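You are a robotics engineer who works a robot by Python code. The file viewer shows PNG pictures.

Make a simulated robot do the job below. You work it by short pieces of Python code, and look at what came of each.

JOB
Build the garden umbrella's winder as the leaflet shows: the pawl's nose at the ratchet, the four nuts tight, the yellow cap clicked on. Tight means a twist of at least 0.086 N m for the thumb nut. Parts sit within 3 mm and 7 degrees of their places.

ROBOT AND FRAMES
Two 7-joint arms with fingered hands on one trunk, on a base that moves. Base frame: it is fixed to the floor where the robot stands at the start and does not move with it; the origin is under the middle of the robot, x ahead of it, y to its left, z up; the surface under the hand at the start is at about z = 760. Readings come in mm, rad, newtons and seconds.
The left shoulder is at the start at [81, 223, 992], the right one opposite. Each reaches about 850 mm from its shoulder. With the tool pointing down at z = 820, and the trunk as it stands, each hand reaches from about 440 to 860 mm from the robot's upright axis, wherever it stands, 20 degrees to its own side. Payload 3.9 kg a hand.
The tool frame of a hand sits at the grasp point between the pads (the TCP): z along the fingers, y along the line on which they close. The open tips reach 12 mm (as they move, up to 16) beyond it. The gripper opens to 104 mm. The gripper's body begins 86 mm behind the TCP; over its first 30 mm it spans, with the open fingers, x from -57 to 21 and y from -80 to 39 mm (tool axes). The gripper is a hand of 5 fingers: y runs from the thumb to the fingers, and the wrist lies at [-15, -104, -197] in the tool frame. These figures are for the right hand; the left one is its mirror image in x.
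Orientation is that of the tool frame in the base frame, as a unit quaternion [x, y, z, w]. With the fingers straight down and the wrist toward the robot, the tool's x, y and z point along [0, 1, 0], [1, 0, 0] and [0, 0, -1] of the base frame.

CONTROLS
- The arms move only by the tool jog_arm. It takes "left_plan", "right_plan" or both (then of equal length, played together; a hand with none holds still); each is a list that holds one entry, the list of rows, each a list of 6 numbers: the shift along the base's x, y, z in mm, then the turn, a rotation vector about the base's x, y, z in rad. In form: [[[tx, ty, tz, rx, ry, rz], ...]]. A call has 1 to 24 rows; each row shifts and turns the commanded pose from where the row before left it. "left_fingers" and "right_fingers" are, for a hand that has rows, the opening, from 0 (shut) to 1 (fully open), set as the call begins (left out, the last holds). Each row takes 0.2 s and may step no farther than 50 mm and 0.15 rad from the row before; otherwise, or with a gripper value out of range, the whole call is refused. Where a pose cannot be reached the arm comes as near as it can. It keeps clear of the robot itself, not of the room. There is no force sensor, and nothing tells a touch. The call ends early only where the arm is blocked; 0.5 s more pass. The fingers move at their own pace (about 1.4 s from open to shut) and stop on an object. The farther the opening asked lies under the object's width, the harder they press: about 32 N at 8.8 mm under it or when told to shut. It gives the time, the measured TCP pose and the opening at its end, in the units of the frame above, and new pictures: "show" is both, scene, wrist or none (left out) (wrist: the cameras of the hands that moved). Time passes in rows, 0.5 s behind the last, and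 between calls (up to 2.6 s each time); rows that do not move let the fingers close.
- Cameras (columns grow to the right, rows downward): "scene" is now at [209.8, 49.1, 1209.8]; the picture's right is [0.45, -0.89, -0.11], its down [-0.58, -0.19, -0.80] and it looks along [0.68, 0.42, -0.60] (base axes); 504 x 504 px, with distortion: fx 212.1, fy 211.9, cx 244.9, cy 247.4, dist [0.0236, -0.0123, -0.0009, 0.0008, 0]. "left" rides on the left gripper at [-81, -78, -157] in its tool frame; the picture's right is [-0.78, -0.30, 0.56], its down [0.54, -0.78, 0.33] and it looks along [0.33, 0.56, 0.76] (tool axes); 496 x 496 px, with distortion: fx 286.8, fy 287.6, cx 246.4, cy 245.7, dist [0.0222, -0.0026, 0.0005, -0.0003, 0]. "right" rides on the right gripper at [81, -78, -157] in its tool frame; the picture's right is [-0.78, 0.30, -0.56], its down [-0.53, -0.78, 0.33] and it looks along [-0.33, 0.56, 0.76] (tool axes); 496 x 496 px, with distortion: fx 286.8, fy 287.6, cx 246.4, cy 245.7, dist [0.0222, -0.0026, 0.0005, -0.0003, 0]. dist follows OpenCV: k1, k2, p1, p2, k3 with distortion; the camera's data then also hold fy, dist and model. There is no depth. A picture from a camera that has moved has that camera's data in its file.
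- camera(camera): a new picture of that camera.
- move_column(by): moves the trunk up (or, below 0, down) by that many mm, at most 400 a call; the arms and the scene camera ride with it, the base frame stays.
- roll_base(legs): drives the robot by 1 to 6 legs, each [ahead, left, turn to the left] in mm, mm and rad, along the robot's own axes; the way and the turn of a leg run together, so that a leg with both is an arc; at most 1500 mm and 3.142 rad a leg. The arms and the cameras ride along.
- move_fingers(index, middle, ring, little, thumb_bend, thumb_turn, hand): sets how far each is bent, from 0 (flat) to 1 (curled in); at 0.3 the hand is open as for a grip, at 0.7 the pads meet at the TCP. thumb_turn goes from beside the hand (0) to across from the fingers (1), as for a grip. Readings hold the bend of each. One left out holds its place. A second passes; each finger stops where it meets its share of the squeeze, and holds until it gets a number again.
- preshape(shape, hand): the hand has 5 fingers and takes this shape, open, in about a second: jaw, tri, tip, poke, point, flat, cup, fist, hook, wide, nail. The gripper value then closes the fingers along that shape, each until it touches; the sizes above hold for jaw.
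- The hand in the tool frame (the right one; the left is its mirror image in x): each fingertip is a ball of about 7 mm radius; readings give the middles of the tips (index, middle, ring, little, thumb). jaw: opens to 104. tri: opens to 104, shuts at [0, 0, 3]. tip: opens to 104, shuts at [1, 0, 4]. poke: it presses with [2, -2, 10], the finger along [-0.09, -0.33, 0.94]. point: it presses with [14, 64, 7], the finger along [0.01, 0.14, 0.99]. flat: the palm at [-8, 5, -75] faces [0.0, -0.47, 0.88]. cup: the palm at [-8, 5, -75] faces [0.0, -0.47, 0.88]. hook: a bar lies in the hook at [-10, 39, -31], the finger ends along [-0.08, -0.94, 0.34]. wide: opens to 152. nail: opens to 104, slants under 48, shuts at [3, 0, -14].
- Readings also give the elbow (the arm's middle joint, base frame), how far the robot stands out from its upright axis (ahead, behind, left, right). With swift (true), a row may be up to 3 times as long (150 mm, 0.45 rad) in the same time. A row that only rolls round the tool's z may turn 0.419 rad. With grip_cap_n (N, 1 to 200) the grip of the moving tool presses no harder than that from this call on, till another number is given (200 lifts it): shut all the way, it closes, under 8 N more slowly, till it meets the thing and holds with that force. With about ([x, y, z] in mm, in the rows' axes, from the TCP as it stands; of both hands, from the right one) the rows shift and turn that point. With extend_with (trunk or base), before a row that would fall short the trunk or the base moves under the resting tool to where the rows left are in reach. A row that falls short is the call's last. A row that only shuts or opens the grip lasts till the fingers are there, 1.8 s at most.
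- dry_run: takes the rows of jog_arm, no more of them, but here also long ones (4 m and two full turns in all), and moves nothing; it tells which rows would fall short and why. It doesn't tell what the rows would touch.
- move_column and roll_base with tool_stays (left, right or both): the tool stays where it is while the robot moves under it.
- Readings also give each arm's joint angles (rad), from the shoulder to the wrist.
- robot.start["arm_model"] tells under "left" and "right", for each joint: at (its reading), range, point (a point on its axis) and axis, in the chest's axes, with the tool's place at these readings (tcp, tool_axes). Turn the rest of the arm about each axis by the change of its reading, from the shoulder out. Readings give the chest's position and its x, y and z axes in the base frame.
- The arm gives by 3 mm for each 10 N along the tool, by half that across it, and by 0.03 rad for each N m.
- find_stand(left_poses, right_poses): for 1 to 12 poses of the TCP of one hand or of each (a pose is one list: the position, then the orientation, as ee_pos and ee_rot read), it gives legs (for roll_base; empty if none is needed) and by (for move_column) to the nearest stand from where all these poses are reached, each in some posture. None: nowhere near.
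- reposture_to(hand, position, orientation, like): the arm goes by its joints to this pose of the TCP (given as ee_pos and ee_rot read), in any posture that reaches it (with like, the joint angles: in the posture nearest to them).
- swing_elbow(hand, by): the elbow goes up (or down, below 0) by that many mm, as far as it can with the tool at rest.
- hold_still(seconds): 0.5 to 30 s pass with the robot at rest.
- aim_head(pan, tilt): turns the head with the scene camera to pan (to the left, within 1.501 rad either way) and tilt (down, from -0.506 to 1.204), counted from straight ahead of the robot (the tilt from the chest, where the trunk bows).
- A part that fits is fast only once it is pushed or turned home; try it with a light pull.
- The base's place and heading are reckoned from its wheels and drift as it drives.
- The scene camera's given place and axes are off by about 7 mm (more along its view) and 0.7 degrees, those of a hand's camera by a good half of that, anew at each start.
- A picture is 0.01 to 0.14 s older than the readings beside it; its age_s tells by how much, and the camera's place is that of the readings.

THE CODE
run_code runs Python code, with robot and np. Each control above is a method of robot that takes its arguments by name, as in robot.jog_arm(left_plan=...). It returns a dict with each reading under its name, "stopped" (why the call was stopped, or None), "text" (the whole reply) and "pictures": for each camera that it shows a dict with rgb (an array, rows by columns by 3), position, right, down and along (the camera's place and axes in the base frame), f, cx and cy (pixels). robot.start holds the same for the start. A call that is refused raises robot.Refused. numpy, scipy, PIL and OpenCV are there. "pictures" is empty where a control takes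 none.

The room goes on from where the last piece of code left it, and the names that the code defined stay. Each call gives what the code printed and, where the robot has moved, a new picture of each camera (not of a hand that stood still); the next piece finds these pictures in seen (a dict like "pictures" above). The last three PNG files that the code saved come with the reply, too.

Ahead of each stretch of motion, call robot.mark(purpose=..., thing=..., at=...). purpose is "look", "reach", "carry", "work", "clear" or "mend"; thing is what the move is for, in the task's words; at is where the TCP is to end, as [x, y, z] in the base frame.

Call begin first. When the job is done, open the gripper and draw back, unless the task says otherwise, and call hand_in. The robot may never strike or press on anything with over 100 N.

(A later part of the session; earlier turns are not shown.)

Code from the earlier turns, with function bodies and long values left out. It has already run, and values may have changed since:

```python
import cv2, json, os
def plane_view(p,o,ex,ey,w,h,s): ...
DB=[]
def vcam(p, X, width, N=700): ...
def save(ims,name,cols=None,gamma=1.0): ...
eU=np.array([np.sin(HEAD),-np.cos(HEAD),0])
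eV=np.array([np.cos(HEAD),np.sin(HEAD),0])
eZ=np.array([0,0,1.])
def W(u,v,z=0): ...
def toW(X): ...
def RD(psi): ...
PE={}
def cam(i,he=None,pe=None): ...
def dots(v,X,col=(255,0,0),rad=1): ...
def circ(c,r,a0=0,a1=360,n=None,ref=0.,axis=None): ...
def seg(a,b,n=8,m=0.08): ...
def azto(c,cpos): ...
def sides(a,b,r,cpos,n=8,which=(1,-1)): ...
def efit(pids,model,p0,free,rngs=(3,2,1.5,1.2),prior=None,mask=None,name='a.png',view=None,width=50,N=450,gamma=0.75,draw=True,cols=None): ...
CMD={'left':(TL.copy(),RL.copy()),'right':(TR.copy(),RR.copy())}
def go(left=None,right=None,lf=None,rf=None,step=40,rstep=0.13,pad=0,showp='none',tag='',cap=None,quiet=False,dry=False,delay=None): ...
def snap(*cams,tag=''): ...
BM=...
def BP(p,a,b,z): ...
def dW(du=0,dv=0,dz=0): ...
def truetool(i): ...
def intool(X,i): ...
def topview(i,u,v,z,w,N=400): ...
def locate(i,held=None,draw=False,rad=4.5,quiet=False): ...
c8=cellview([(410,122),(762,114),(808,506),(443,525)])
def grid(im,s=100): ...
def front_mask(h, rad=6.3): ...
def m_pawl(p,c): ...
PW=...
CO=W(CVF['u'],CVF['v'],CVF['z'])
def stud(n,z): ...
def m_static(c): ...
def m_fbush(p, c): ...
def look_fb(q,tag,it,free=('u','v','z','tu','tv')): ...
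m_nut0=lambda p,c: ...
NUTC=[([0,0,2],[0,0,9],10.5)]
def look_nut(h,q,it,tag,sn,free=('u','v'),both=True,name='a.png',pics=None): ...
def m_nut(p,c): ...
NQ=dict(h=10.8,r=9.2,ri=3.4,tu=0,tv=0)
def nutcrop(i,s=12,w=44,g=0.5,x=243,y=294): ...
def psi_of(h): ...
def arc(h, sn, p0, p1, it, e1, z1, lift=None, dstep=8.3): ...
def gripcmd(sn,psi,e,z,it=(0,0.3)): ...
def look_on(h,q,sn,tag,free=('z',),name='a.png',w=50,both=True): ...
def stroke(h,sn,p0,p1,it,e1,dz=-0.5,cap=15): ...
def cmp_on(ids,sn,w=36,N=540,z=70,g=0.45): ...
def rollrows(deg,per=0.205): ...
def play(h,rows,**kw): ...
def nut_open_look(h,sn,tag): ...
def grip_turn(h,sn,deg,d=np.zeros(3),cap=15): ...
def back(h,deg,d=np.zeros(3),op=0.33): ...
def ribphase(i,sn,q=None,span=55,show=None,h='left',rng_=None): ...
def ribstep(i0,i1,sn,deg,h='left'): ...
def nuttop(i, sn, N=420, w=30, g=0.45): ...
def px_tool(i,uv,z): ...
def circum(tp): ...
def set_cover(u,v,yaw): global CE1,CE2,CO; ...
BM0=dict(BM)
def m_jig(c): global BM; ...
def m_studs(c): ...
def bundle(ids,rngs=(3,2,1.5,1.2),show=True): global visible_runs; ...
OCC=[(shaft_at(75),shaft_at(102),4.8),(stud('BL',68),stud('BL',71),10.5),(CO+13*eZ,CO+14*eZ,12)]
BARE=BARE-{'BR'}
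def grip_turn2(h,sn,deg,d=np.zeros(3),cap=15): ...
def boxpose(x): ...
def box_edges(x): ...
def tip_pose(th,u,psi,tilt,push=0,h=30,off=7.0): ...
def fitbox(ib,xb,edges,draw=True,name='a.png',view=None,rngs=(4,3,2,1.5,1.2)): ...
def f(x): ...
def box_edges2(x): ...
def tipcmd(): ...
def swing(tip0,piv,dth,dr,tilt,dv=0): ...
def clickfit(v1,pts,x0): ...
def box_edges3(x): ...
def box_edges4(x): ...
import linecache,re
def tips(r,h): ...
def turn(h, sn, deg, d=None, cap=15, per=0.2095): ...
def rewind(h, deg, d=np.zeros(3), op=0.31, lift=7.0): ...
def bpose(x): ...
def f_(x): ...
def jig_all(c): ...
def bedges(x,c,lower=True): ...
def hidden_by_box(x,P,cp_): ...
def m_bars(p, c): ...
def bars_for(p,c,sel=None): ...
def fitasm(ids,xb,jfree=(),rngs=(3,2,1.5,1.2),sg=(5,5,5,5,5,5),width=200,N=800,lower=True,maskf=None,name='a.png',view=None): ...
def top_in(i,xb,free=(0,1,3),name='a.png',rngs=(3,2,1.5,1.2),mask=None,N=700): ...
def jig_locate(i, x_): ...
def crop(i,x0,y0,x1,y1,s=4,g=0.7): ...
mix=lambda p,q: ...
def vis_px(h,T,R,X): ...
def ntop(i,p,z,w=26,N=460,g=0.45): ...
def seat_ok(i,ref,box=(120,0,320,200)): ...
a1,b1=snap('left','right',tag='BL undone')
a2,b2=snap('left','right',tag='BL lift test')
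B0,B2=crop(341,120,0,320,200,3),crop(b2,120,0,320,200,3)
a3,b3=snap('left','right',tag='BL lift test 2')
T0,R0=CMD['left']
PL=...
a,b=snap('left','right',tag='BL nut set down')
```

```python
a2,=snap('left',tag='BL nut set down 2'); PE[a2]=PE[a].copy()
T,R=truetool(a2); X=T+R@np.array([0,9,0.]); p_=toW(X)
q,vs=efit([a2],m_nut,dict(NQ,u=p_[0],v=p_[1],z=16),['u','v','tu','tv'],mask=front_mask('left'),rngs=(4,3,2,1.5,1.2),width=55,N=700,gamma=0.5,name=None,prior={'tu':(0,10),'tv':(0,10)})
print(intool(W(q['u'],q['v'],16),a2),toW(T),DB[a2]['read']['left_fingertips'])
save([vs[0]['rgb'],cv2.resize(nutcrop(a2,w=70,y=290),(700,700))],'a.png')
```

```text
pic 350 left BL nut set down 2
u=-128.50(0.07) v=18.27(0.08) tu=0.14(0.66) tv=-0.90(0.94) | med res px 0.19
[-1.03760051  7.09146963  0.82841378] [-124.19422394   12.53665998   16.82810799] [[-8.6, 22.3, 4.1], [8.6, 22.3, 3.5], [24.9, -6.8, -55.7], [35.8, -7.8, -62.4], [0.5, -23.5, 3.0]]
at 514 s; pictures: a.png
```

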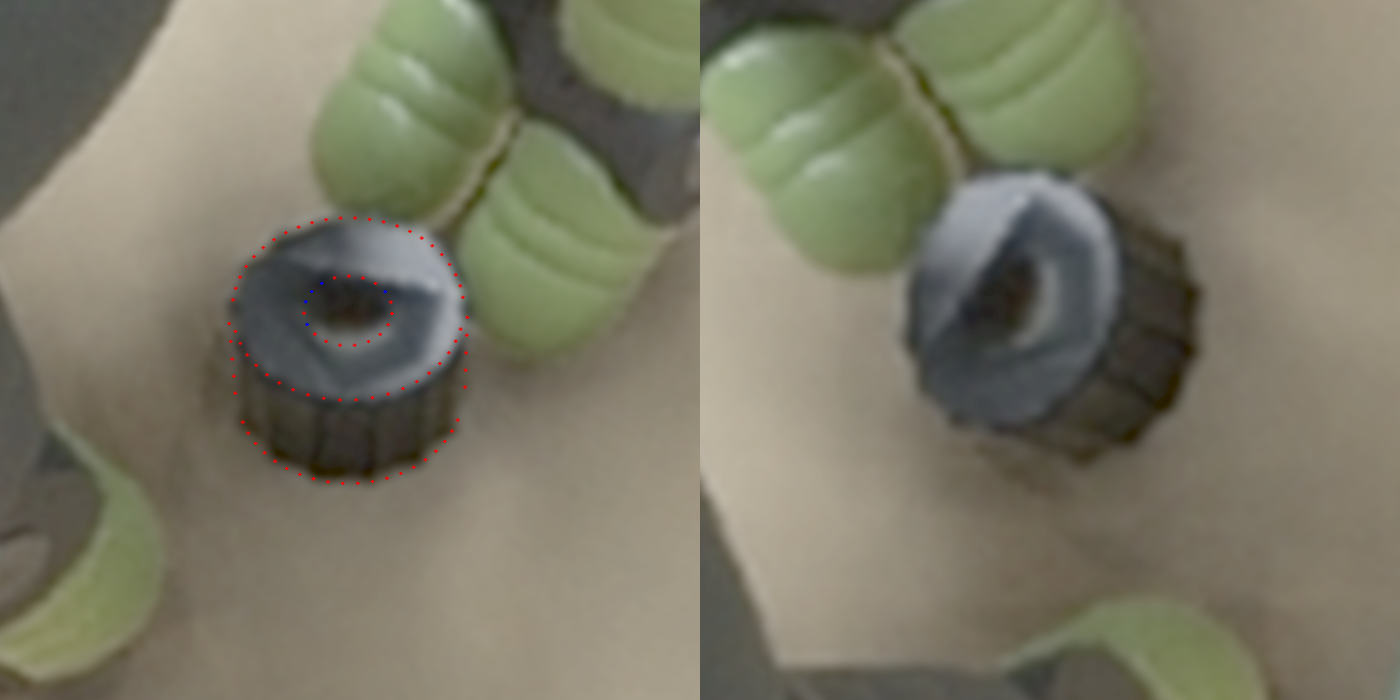

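```python
NBL=W(-128.5,18.3,16); T0,R0=CMD['left']
PL=[(T0+dW(-1,1,14),None),(T0+dW(0,0,70),RD(38)),(W(-70,2,116),RD(18)),(W(-8,-8,116),RD(2)),(W(2.6,-8.8,86),RD(0.4))]
robot.mark(purpose='mend',thing='the cover',at=[float(x) for x in PL[-1][0]])
r=go(left=PL,lf=0.93,step=[14,28,25,22,12],rstep=0.149)
a,b=snap('left','right',tag='over cover'); locate(a); locate(b); bundle([a,b]); print(intool(CO,a))
```

```text
left t 518.5 W [ 0.5 -9.7 83.6] psi 0.5 tilt 0.3 w 94.6 q [2.251, 0.281, -1.915, 1.71, 1.295, -1.216, 1.524] stopped None
   err(meas-cmd) uvz [-2.1 -0.9 -2.4] rot mrad [1. 4. 2.] tips [[-8.7, 54.5, 3.7], [9.1, 55.1, 3.5], [0.0, -55.1, 2.7]]
pic 351 left over cover
pic 352 right over cover
locate 351 left [-0.5  0.1  0.1  2.4 -0.9 -4.3] n 160 score 0.67 med px 0.17
locate 352 right [-1.4 -0.1 -0.1 -3.9 -0.4 -5. ] n 179 score 0.61 med px 0.20
cover [ 1.65 -9.47  0.59] base [ 1.97 -9.72  0.57] was [  1.7  -10.2    0.35   2.   -10.35   0.35]
351 [ 0.2  0.2  0.5  1.3  3.9 -0.5]
352 [-0.5 -0.1  0.2 -5.5  0.1 -3.5]
[-1.39604592  0.14746745 20.19745196]
at 518 s; pictures: scene, left, b.png
```

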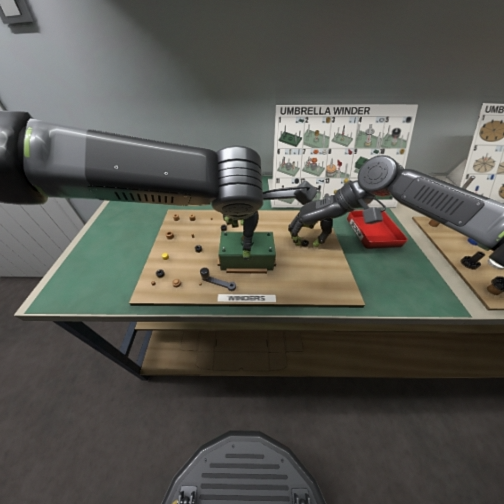

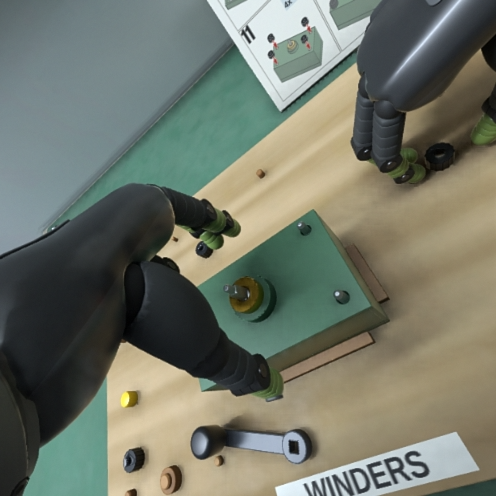

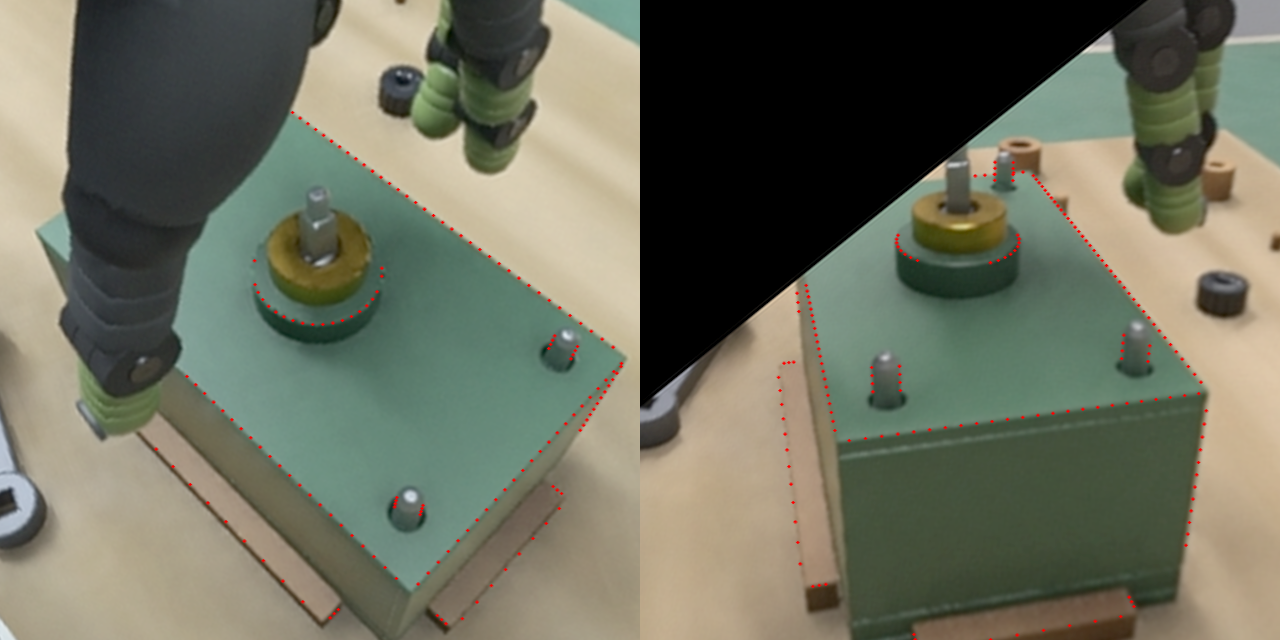

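```python
Tg=CMD['left'][0]+dW(1.0,0.1,-32.5)
robot.mark(purpose='mend',thing='the cover',at=[float(x) for x in Tg+dW(0,0,75)])
r=go(left=[(Tg,None)],step=8,quiet=True)
r=go(left=[],lf=0.0,cap=9,pad=2)
a0,b0=snap('left','right',tag='cover gripped again')
r=go(left=[(Tg+dW(0,0,11),None)],step=2.2)
a1,b1=snap('left','right',tag='cover up 10')
vs=[]
for i in (a0,a1,b0,b1):
    v=vcam(cam(i,pe=np.zeros(6)),W(22,-10,55),160,700); v['rgb']=(255*(v['rgb']/255.)**.7).astype(np.uint8); vs.append(v)
save(vs,'a.png',2)
```

```text
left t 522.0 W [  3.5 -11.4  51.1] psi 0.5 tilt 0.3 w 74.6 q [2.206, 0.265, -1.958, 1.723, 1.23, -1.182, 1.583] stopped None
   err(meas-cmd) uvz [-0.1 -2.7 -2.4] rot mrad [1. 4. 2.] tips [[-9.0, 42.6, 4.6], [8.7, 42.9, 3.5], [-0.7, -44.8, 2.8]]
pic 353 left cover gripped again
pic 354 right cover gripped again
left t 523.4 W [  2.4 -11.   63.3] psi 0.5 tilt 0.5 w 74.7 q [2.222, 0.269, -1.941, 1.719, 1.253, -1.196, 1.564] stopped None
   err(meas-cmd) uvz [-1.2 -2.3 -1.2] rot mrad [-1.  8.  2.] tips [[-9.0, 42.6, 4.6], [8.7, 42.9, 3.5], [-0.7, -44.8, 2.8]]
pic 355 left cover up 10
pic 356 right cover up 10
at 523 s; pictures: scene, left, a.png
```

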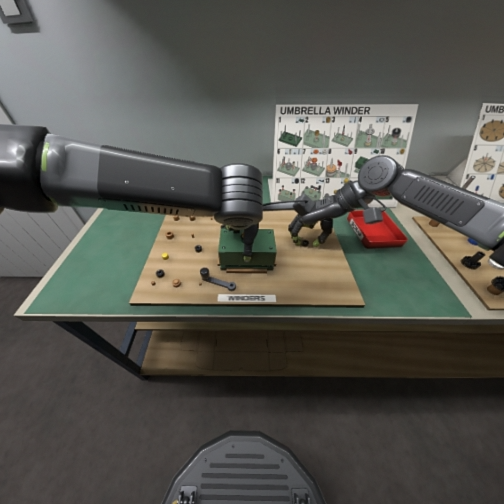

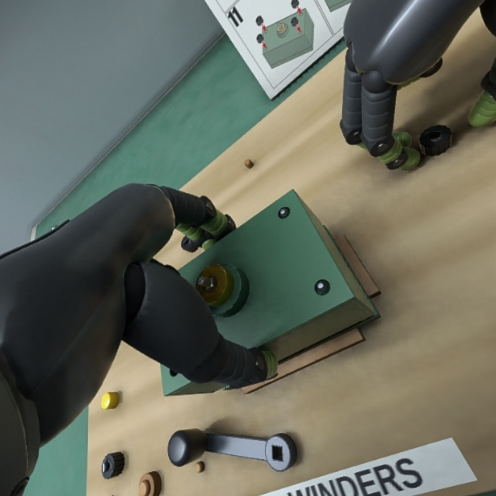

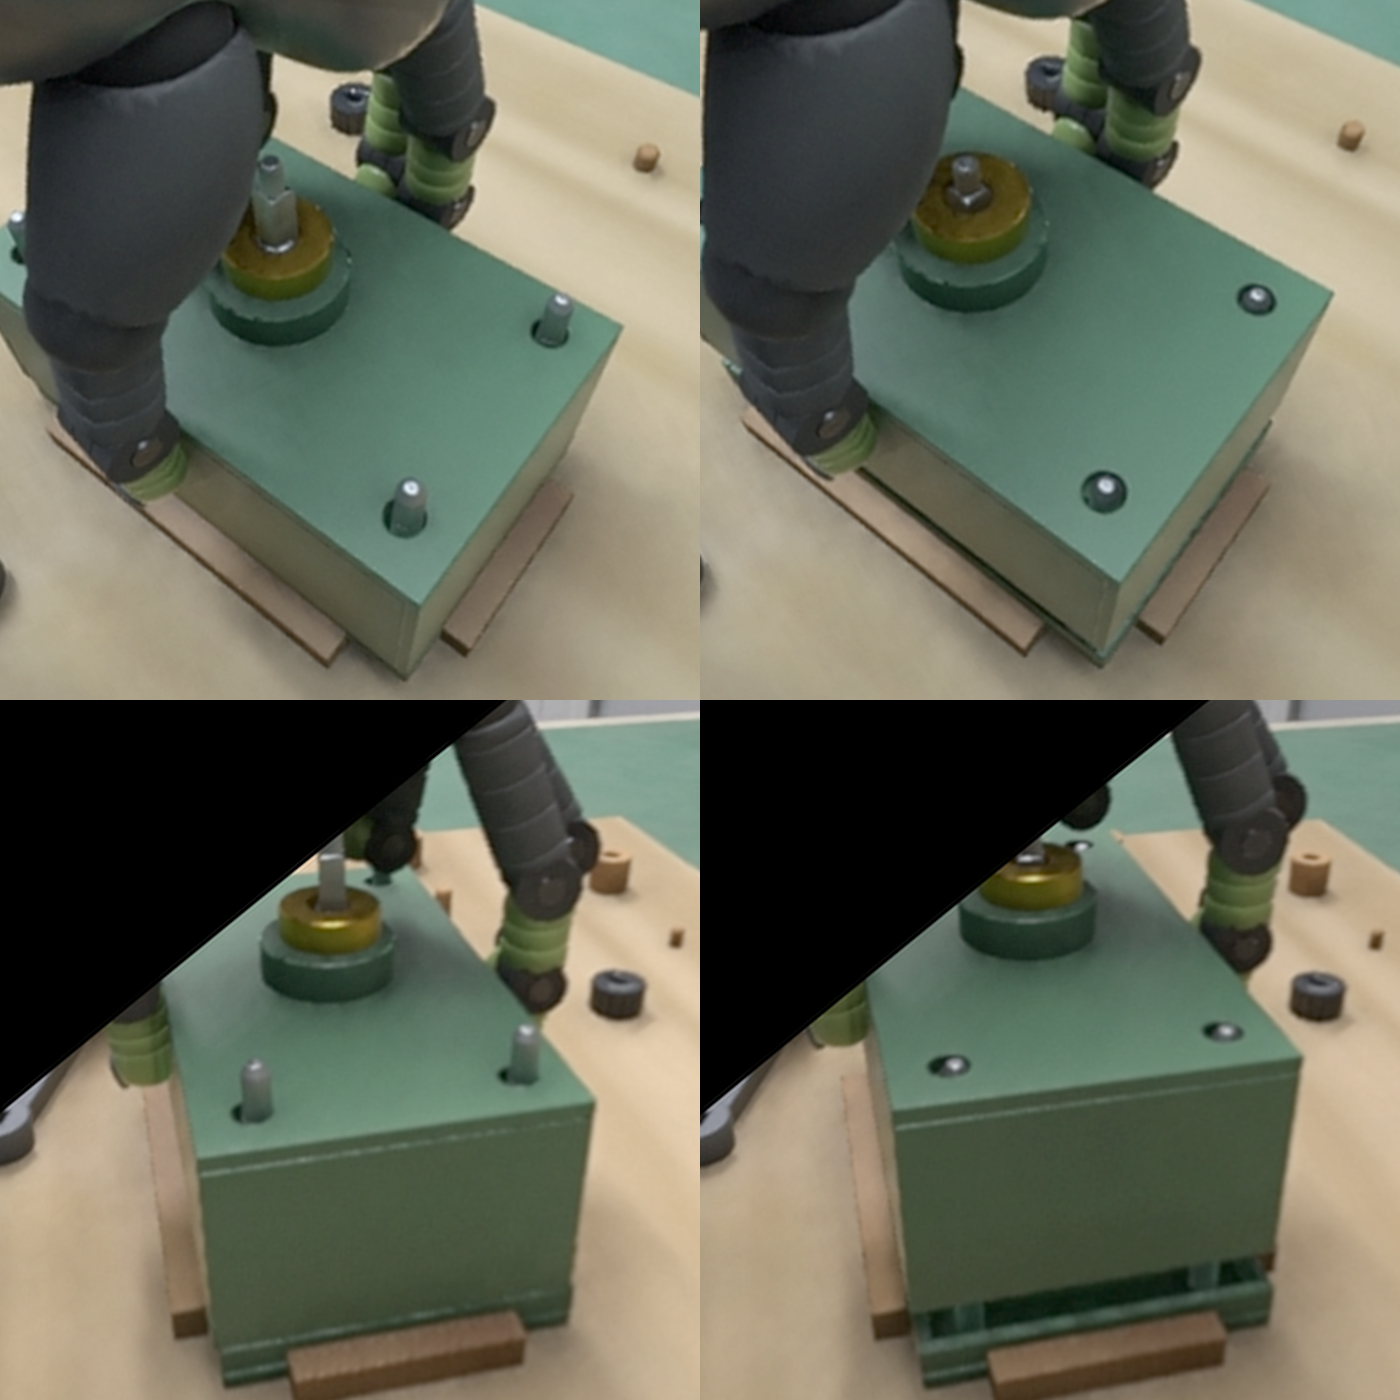

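```python
r=go(left=[(Tg+dW(0,0.5,38),None),(Tg+dW(0,0.5,78),None)],step=[4.5,8])
a2,b2=snap('left','right',tag='cover up')
locate_off=PE.get(b0); 
v=vcam(cam(b2,pe=np.zeros(6)),W(15,-10,50),120,1000); v['rgb']=(255*(v['rgb']/255.)**.55).astype(np.uint8); save([v],'a.png')
```

```text
left t 526.2 W [  1.6  -8.6 129.1] psi 0.5 tilt 0.5 w 76.8 q [2.344, 0.279, -1.878, 1.67, 1.408, -1.251, 1.442] stopped None
   err(meas-cmd) uvz [-2.  -0.4 -2.4] rot mrad [-1.  8.  2.] tips [[-9.0, 42.6, 4.6], [8.7, 42.9, 3.5], [-1.6, -43.8, 3.6]]
pic 357 left cover up
pic 358 right cover up
at 526 s; pictures: scene, left, a.png
```

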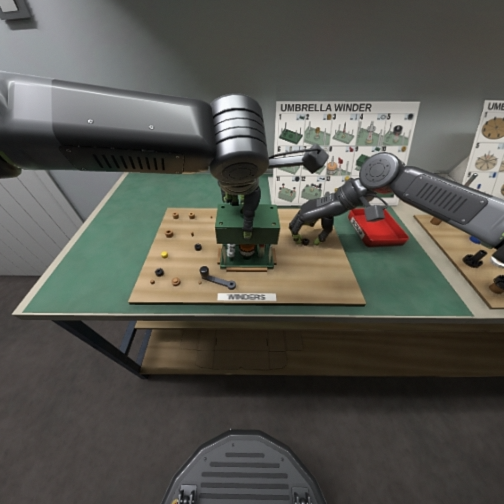

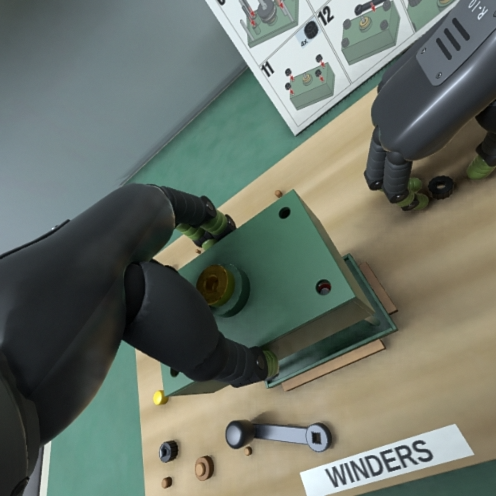

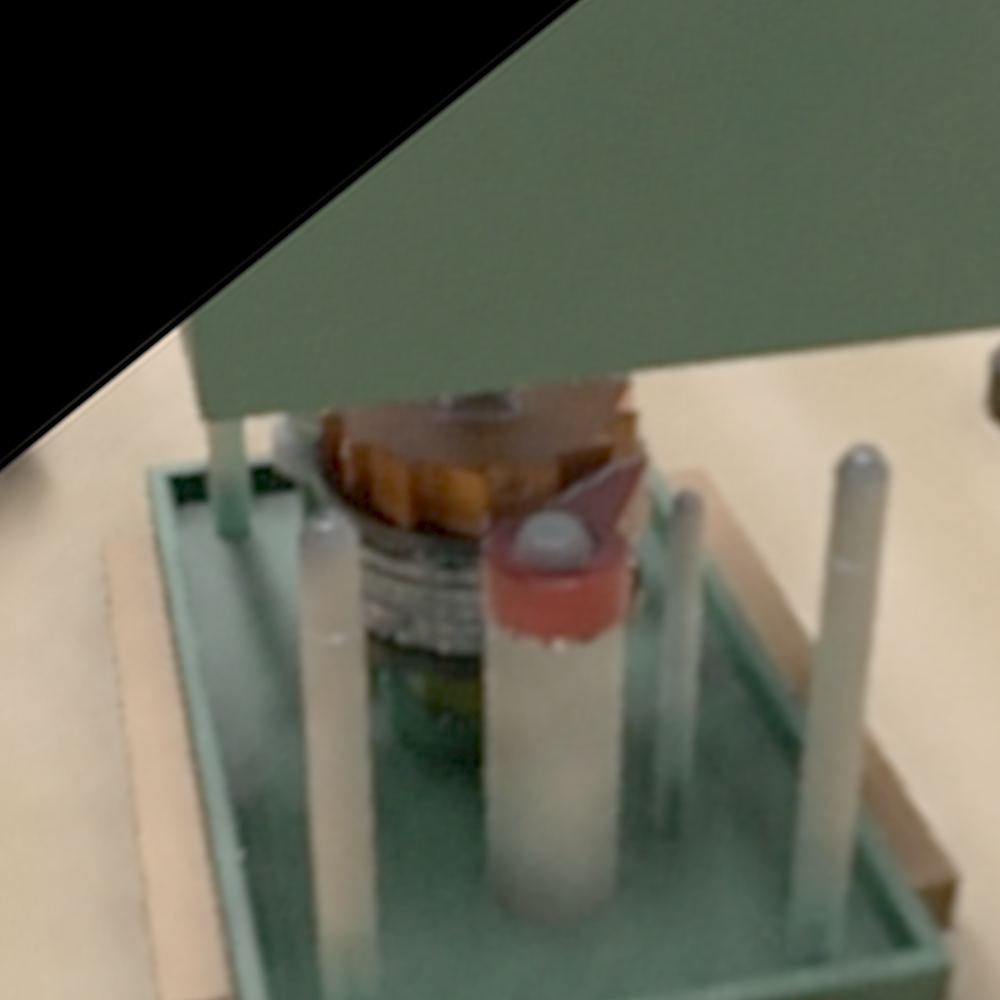

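```python
def m_open(p,c):
    cp_=c['position']; L=[]
    for n_ in ('BR','FR'): L+=sides(stud(n_,30),stud(n_,72),2.94,cp_,10)+[circ(stud(n_,72.6),2.94,60,120,n=4,axis=(cp_-stud(n_,72.6))/np.linalg.norm(cp_-stud(n_,72.6)))][:0]
    L+=sides(BP(BM,BM['pu'],BM['pv'],20),BP(BM,BM['pu'],BM['pv'],46),7.9,cp_,8)
    L+=[seg(BP(BM,65.65,-38.8,5),BP(BM,65.65,-28,5),4),seg(BP(BM,65.65,38.8,5),BP(BM,65.65,28,5),4)]
    return L
PE[b2]=PE[352].copy(); print(np.abs(np.array(DB[b2]['read']['right_ee_pos'])-np.array(DB[352]['read']['right_ee_pos'])))
v=vcam(cam(b2),W(25,-5,54),70,900); v['rgb']=(255*(v['rgb']/255.)**.55).astype(np.uint8); raw=v['rgb'].copy()
hub=BP(BM,BM['pu'],BM['pv'],55)
dots(v,np.vstack(m_open(None,v)),(0,255,255)); dots(v,circ(hub,7.9,n=30),(0,255,255)); dots(v,circ(hub-7.3*eZ,7.9,n=30),(0,255,255)); dots(v,BP(BM,BM['nu'],BM['nv'],57)[None],(0,255,0))
for ang in range(125,161,5): dots(v,(hub+21.8*(np.cos(np.radians(ang+BM['yaw']))*eU+np.sin(np.radians(ang+BM['yaw']))*eV))[None],(255,255,0) if ang!=140 else (0,255,0))
save([raw,v['rgb']],'a.png')
```

```text
[0.  0.1 0. ]
at 526 s; pictures: a.png
```

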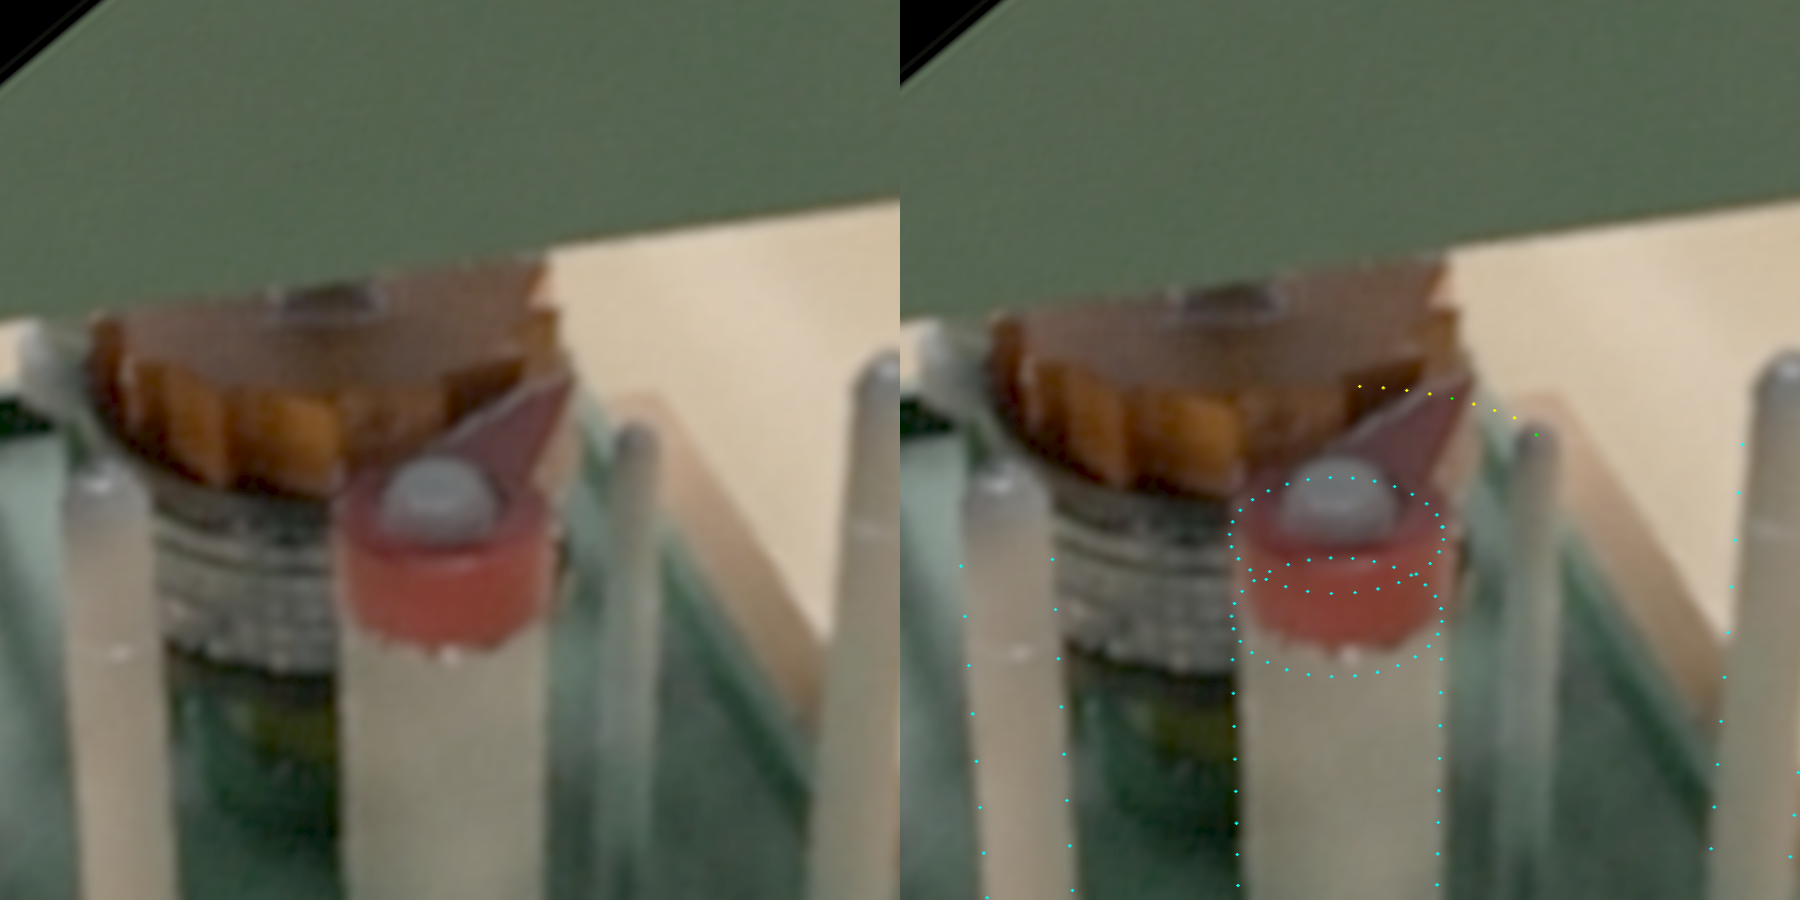

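```python
def pawl_top(i,z=57.0,N=640,w=64):
    im=topview(i,24,-3,z,w,N); return (255*(im/255.)**.55).astype(np.uint8)
ims=[pawl_top(i) for i in (197,198,b2)]
save(ims,'a.png')
print([(i,p['cam'],p.get('tag')) for i,p in enumerate(DB) if i<20])
import glob; print(sorted(glob.glob('*.png')))
```

```text
[(0, 'scene', 'start'), (1, 'right', 'start'), (2, 'left', 'start'), (3, 'scene', 'stand'), (4, 'scene', 'head'), (5, 'right', 'stand'), (6, 'left', 'stand'), (7, 'right', 'rwait'), (8, 'scene', 'rwait'), (9, 'left', 'lmid'), (10, 'scene', 'lmid'), (11, 'left', 'pre bush'), (12, 'right', 'pre bush'), (13, 'left', 'bush again'), (14, 'right', 'bush again'), (15, 'left', 'bush rest'), (16, 'right', 'bush rest'), (17, 'left', 'pre bush 2'), (18, 'right', 'pre bush 2'), (19, 'left', 'bush gripped')]
['a.png', 'b.png', 'c.png']
at 526 s; pictures: a.png
```

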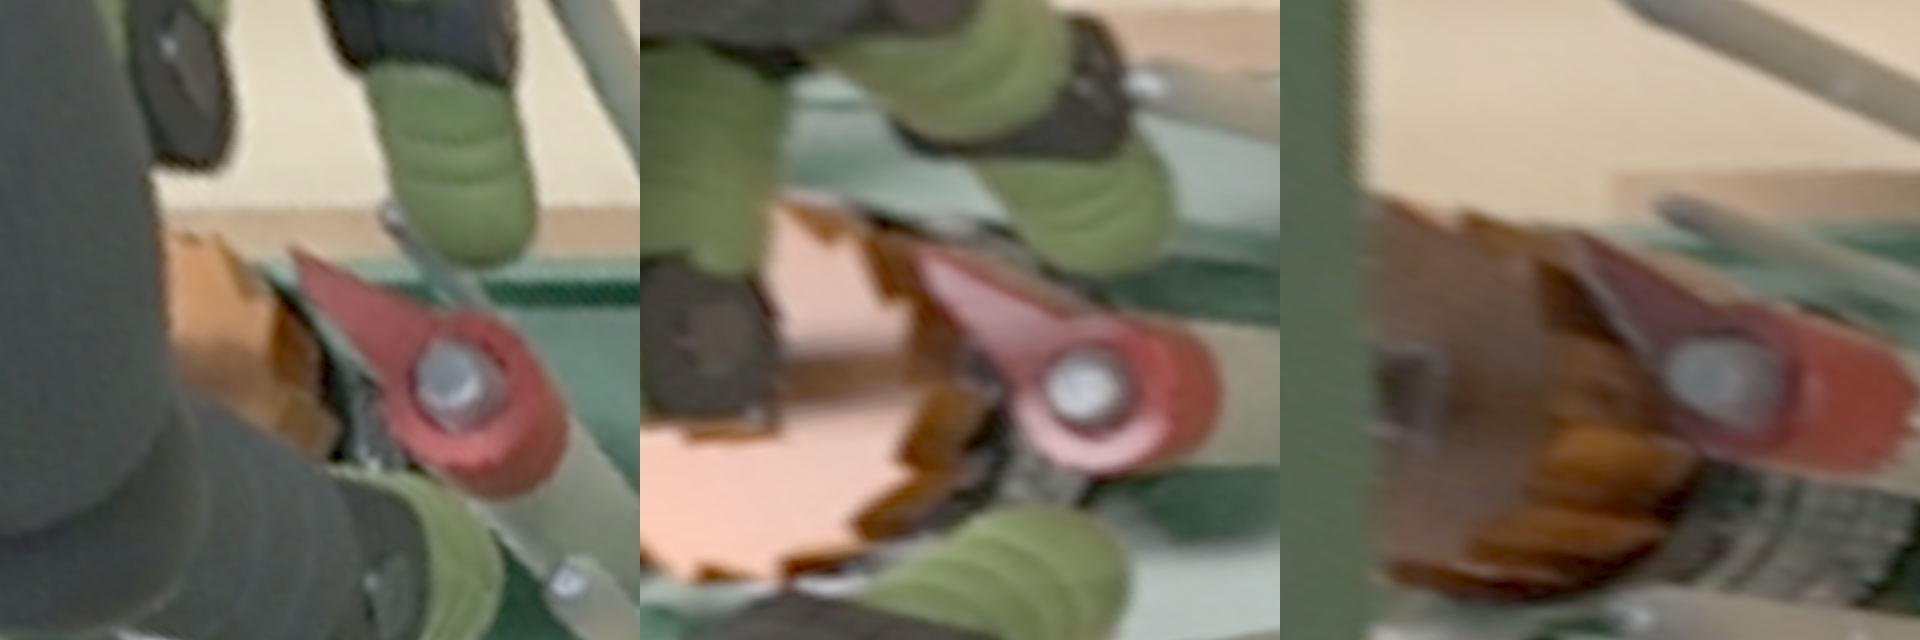

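```python
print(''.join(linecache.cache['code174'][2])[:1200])
ex_=np.array([0.075,-1,0]); ex_/=np.linalg.norm(ex_); up_=np.array([np.sin(0.4),0.075*np.sin(0.4),np.cos(0.4)]); BL_=np.array([827.5,233.3,762])
ims=[plane_view(cam(i),BL_+up_*340-ex_*20,ex_,-up_,460,360,1.4) for i in (4,294,296,290,328,330)]
save(ims,'a.png',3)
```

```text
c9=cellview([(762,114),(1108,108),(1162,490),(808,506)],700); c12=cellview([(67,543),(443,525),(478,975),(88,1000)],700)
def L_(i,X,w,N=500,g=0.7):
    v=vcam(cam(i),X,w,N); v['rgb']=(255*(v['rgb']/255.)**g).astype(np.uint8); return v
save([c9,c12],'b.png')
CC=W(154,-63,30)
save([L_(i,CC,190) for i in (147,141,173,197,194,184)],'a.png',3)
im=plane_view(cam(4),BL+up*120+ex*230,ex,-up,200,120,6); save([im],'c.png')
at 526 s; pictures: a.png
```

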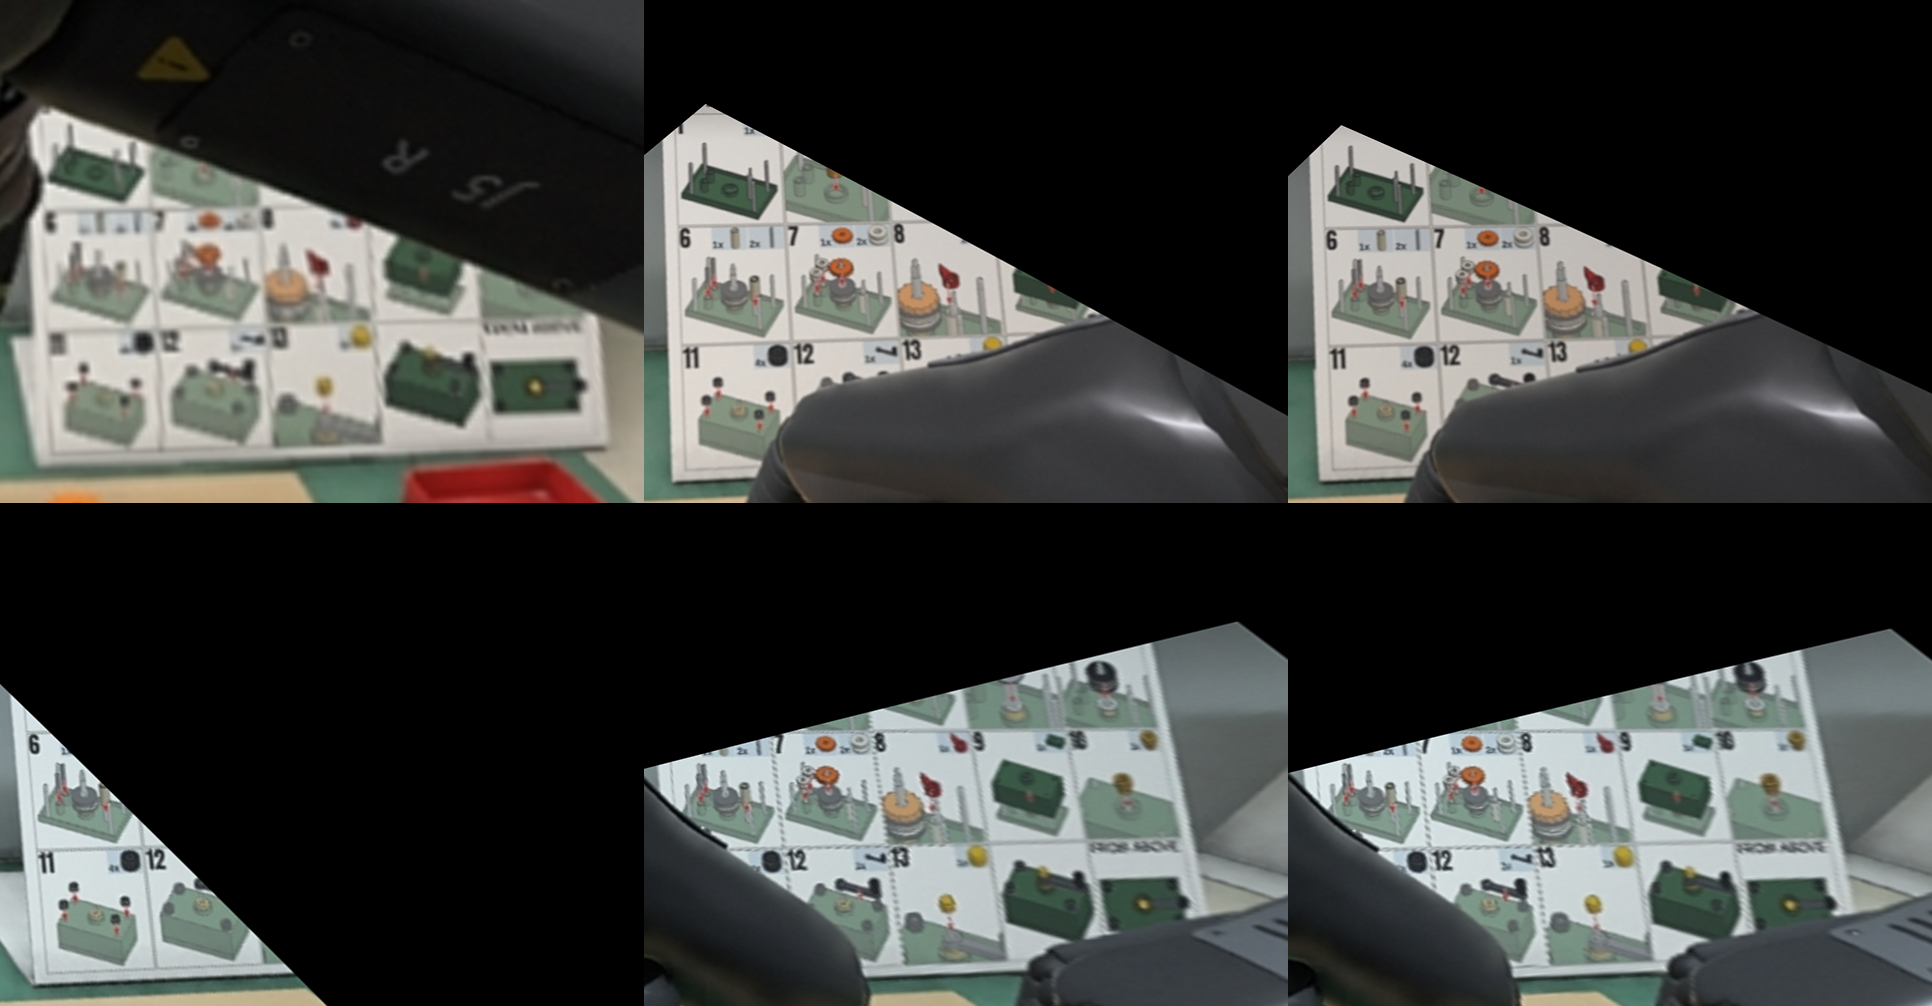

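```python
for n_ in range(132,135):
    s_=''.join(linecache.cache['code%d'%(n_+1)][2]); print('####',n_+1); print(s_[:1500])
save([grid(c8)],'a.png')
```

```text
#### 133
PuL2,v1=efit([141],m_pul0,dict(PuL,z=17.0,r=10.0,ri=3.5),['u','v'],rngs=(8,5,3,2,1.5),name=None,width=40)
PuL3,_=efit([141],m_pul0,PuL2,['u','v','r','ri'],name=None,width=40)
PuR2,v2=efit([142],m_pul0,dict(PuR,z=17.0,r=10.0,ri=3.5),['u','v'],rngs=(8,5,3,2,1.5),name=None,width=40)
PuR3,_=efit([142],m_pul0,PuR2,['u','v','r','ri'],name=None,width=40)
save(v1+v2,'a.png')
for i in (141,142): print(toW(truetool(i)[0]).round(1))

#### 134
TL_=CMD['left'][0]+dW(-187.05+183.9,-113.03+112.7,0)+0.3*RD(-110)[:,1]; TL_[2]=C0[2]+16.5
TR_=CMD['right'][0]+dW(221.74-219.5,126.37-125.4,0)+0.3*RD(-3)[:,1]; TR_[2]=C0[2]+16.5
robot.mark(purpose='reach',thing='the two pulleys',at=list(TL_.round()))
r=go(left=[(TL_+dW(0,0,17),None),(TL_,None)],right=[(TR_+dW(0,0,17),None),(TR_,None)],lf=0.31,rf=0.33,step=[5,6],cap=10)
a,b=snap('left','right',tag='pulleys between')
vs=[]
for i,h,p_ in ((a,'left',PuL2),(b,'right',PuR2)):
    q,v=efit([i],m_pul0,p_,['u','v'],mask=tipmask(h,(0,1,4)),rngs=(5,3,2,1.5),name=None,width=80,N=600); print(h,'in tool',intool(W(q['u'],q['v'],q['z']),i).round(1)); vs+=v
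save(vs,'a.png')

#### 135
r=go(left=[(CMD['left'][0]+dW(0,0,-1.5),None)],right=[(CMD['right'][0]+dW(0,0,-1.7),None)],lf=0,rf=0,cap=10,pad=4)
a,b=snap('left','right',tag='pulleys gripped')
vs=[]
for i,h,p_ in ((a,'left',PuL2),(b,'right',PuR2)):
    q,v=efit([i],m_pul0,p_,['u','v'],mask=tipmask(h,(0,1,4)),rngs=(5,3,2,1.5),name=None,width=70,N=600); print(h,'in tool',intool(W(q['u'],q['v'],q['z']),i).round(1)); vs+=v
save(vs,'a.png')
at 526 s; pictures: a.png
```

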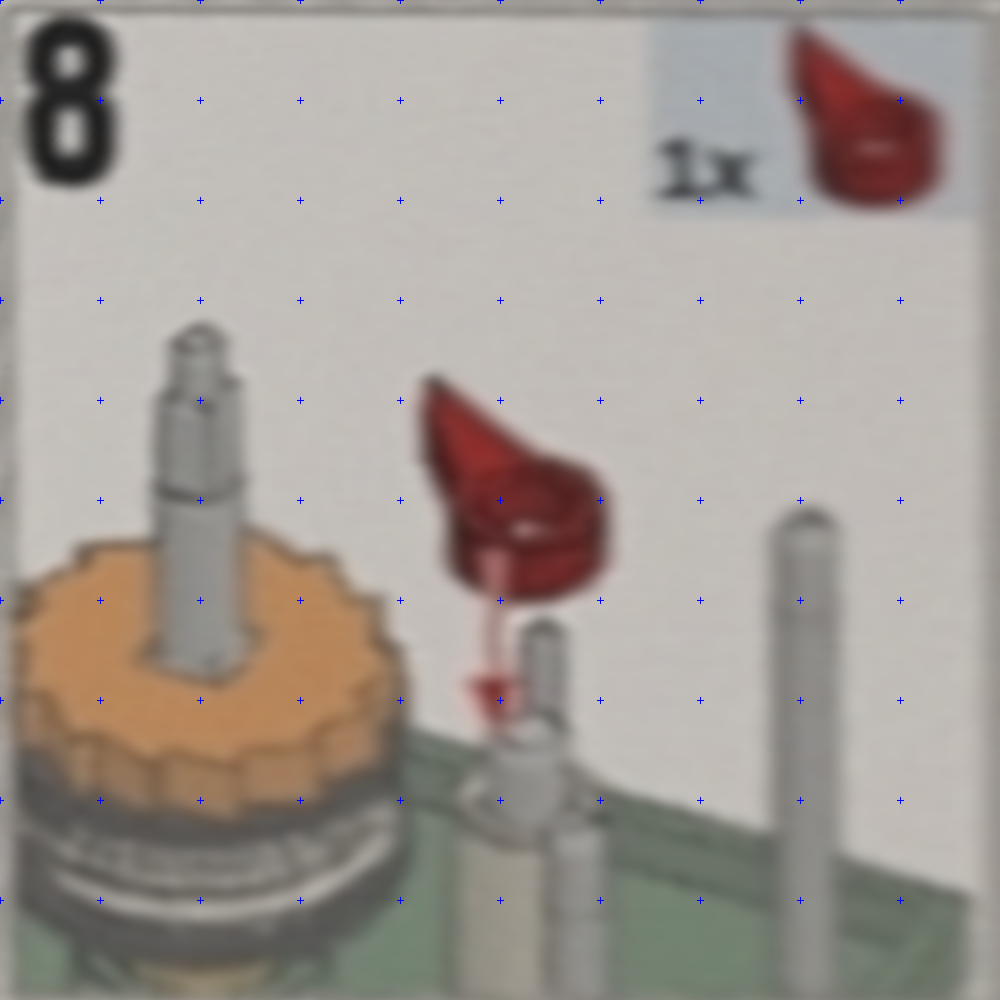

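```python
hub=toW(BP(BM,BM['pu'],BM['pv'],57))
def m_pw(p,c): return m_pawl({k:v for k,v in p.items() if k!='bot'},c)[2:]+sides(W(p['u'],p['v'],p['z']-6.5),W(p['u'],p['v'],p['z']-0.5),p['r'],c['position'],8)+[circ(W(p['u'],p['v'],p['z']-7.26),7.9,-60,60,ref=azto(W(p['u'],p['v'],p['z']),c['position']),n=12)]
out=[]
for i in (198,b2):
    q,vs=efit([i],m_pw,dict(PW,u=hub[0],v=hub[1],z=57.0,yaw=139,tu=0,tv=0),['u','v','yaw'],rngs=(2,1.5,1.2),width=45,N=600,name=None,gamma=0.5); out+=vs
s_,=snap('scene',tag='cover up'); v=vcam(cam(s_),W(-10,-10,40),150,600); v['rgb']=(255*(v['rgb']/255.)**.55).astype(np.uint8)
save(out+[v],'a.png')
```

```text
u=37.43(0.13) v=-9.73(0.10) yaw=137.18(0.61) | med res px 0.19
u=37.74(0.23) v=-9.08(0.12) yaw=136.52(0.45) | med res px 0.11
pic 359 scene cover up
at 526 s; pictures: a.png
```

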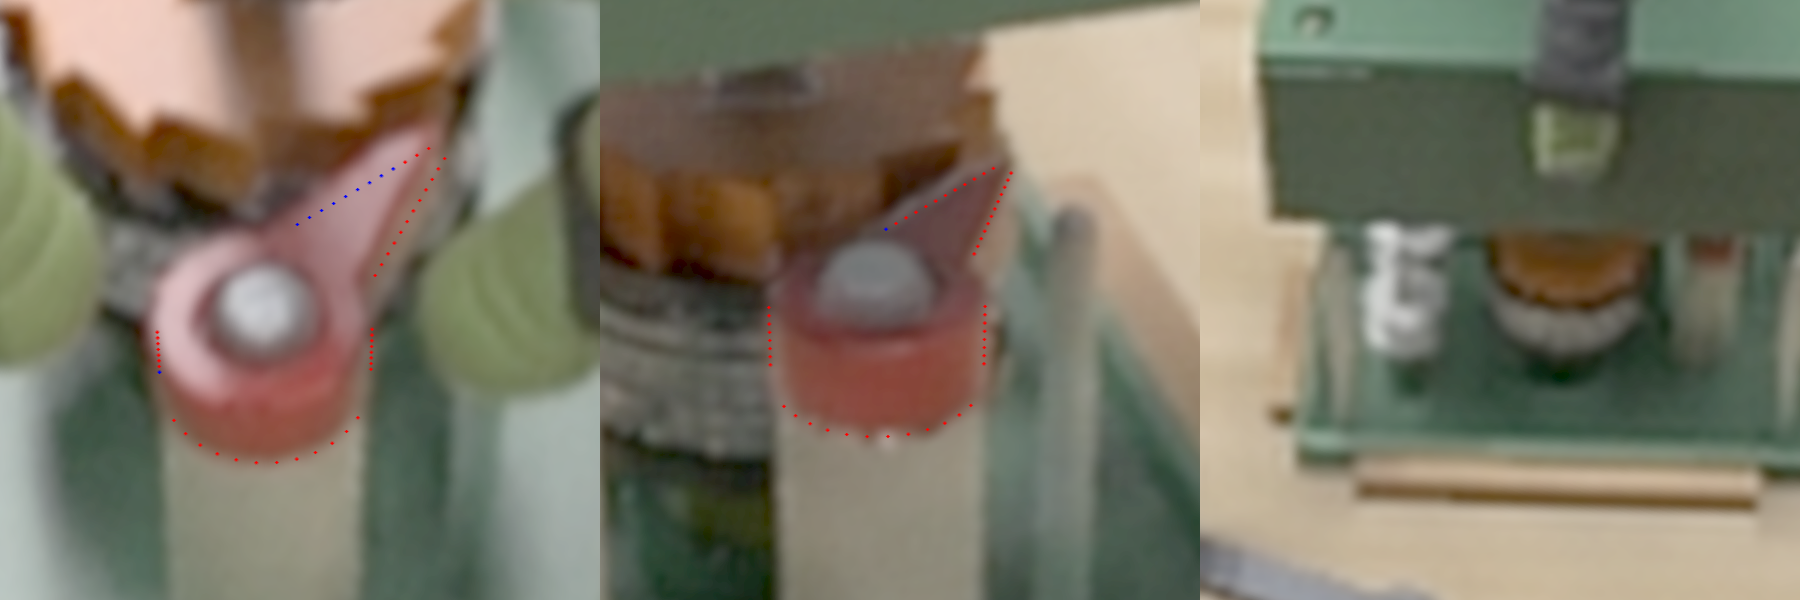

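```python
sc=[i for i,p in enumerate(DB) if p['cam']=='scene' and 150<i<240]; print(sc)
vs=[]
for i in (sc[-1],359):
    v=vcam(cam(i),W(-15,-10,38),110,620); v['rgb']=(255*(v['rgb']/255.)**.55).astype(np.uint8); vs.append(v)
v=vcam(cam(199),W(-15,-10,38),110,620); v['rgb']=(255*(v['rgb']/255.)**.7).astype(np.uint8); vs.append(v)
v=vcam(cam(b2),W(-15,-10,42),80,620); v['rgb']=(255*(v['rgb']/255.)**.5).astype(np.uint8); vs.append(v)
for k,v in enumerate(vs):
    B_=BM0 if k in (0,2) else BM
    for s_ in (1,-1):
        for z_ in (29.8,41.5): dots(v,circ(BP(B_,-39.2,12*s_,z_),10,n=16),(255,0,0))
    dots(v,circ(BP(B_,0,0,59),20.8,n=30),(0,255,255))
save(vs,'a.png',2)
```

```text
[171, 194]
at 526 s; pictures: a.png
```

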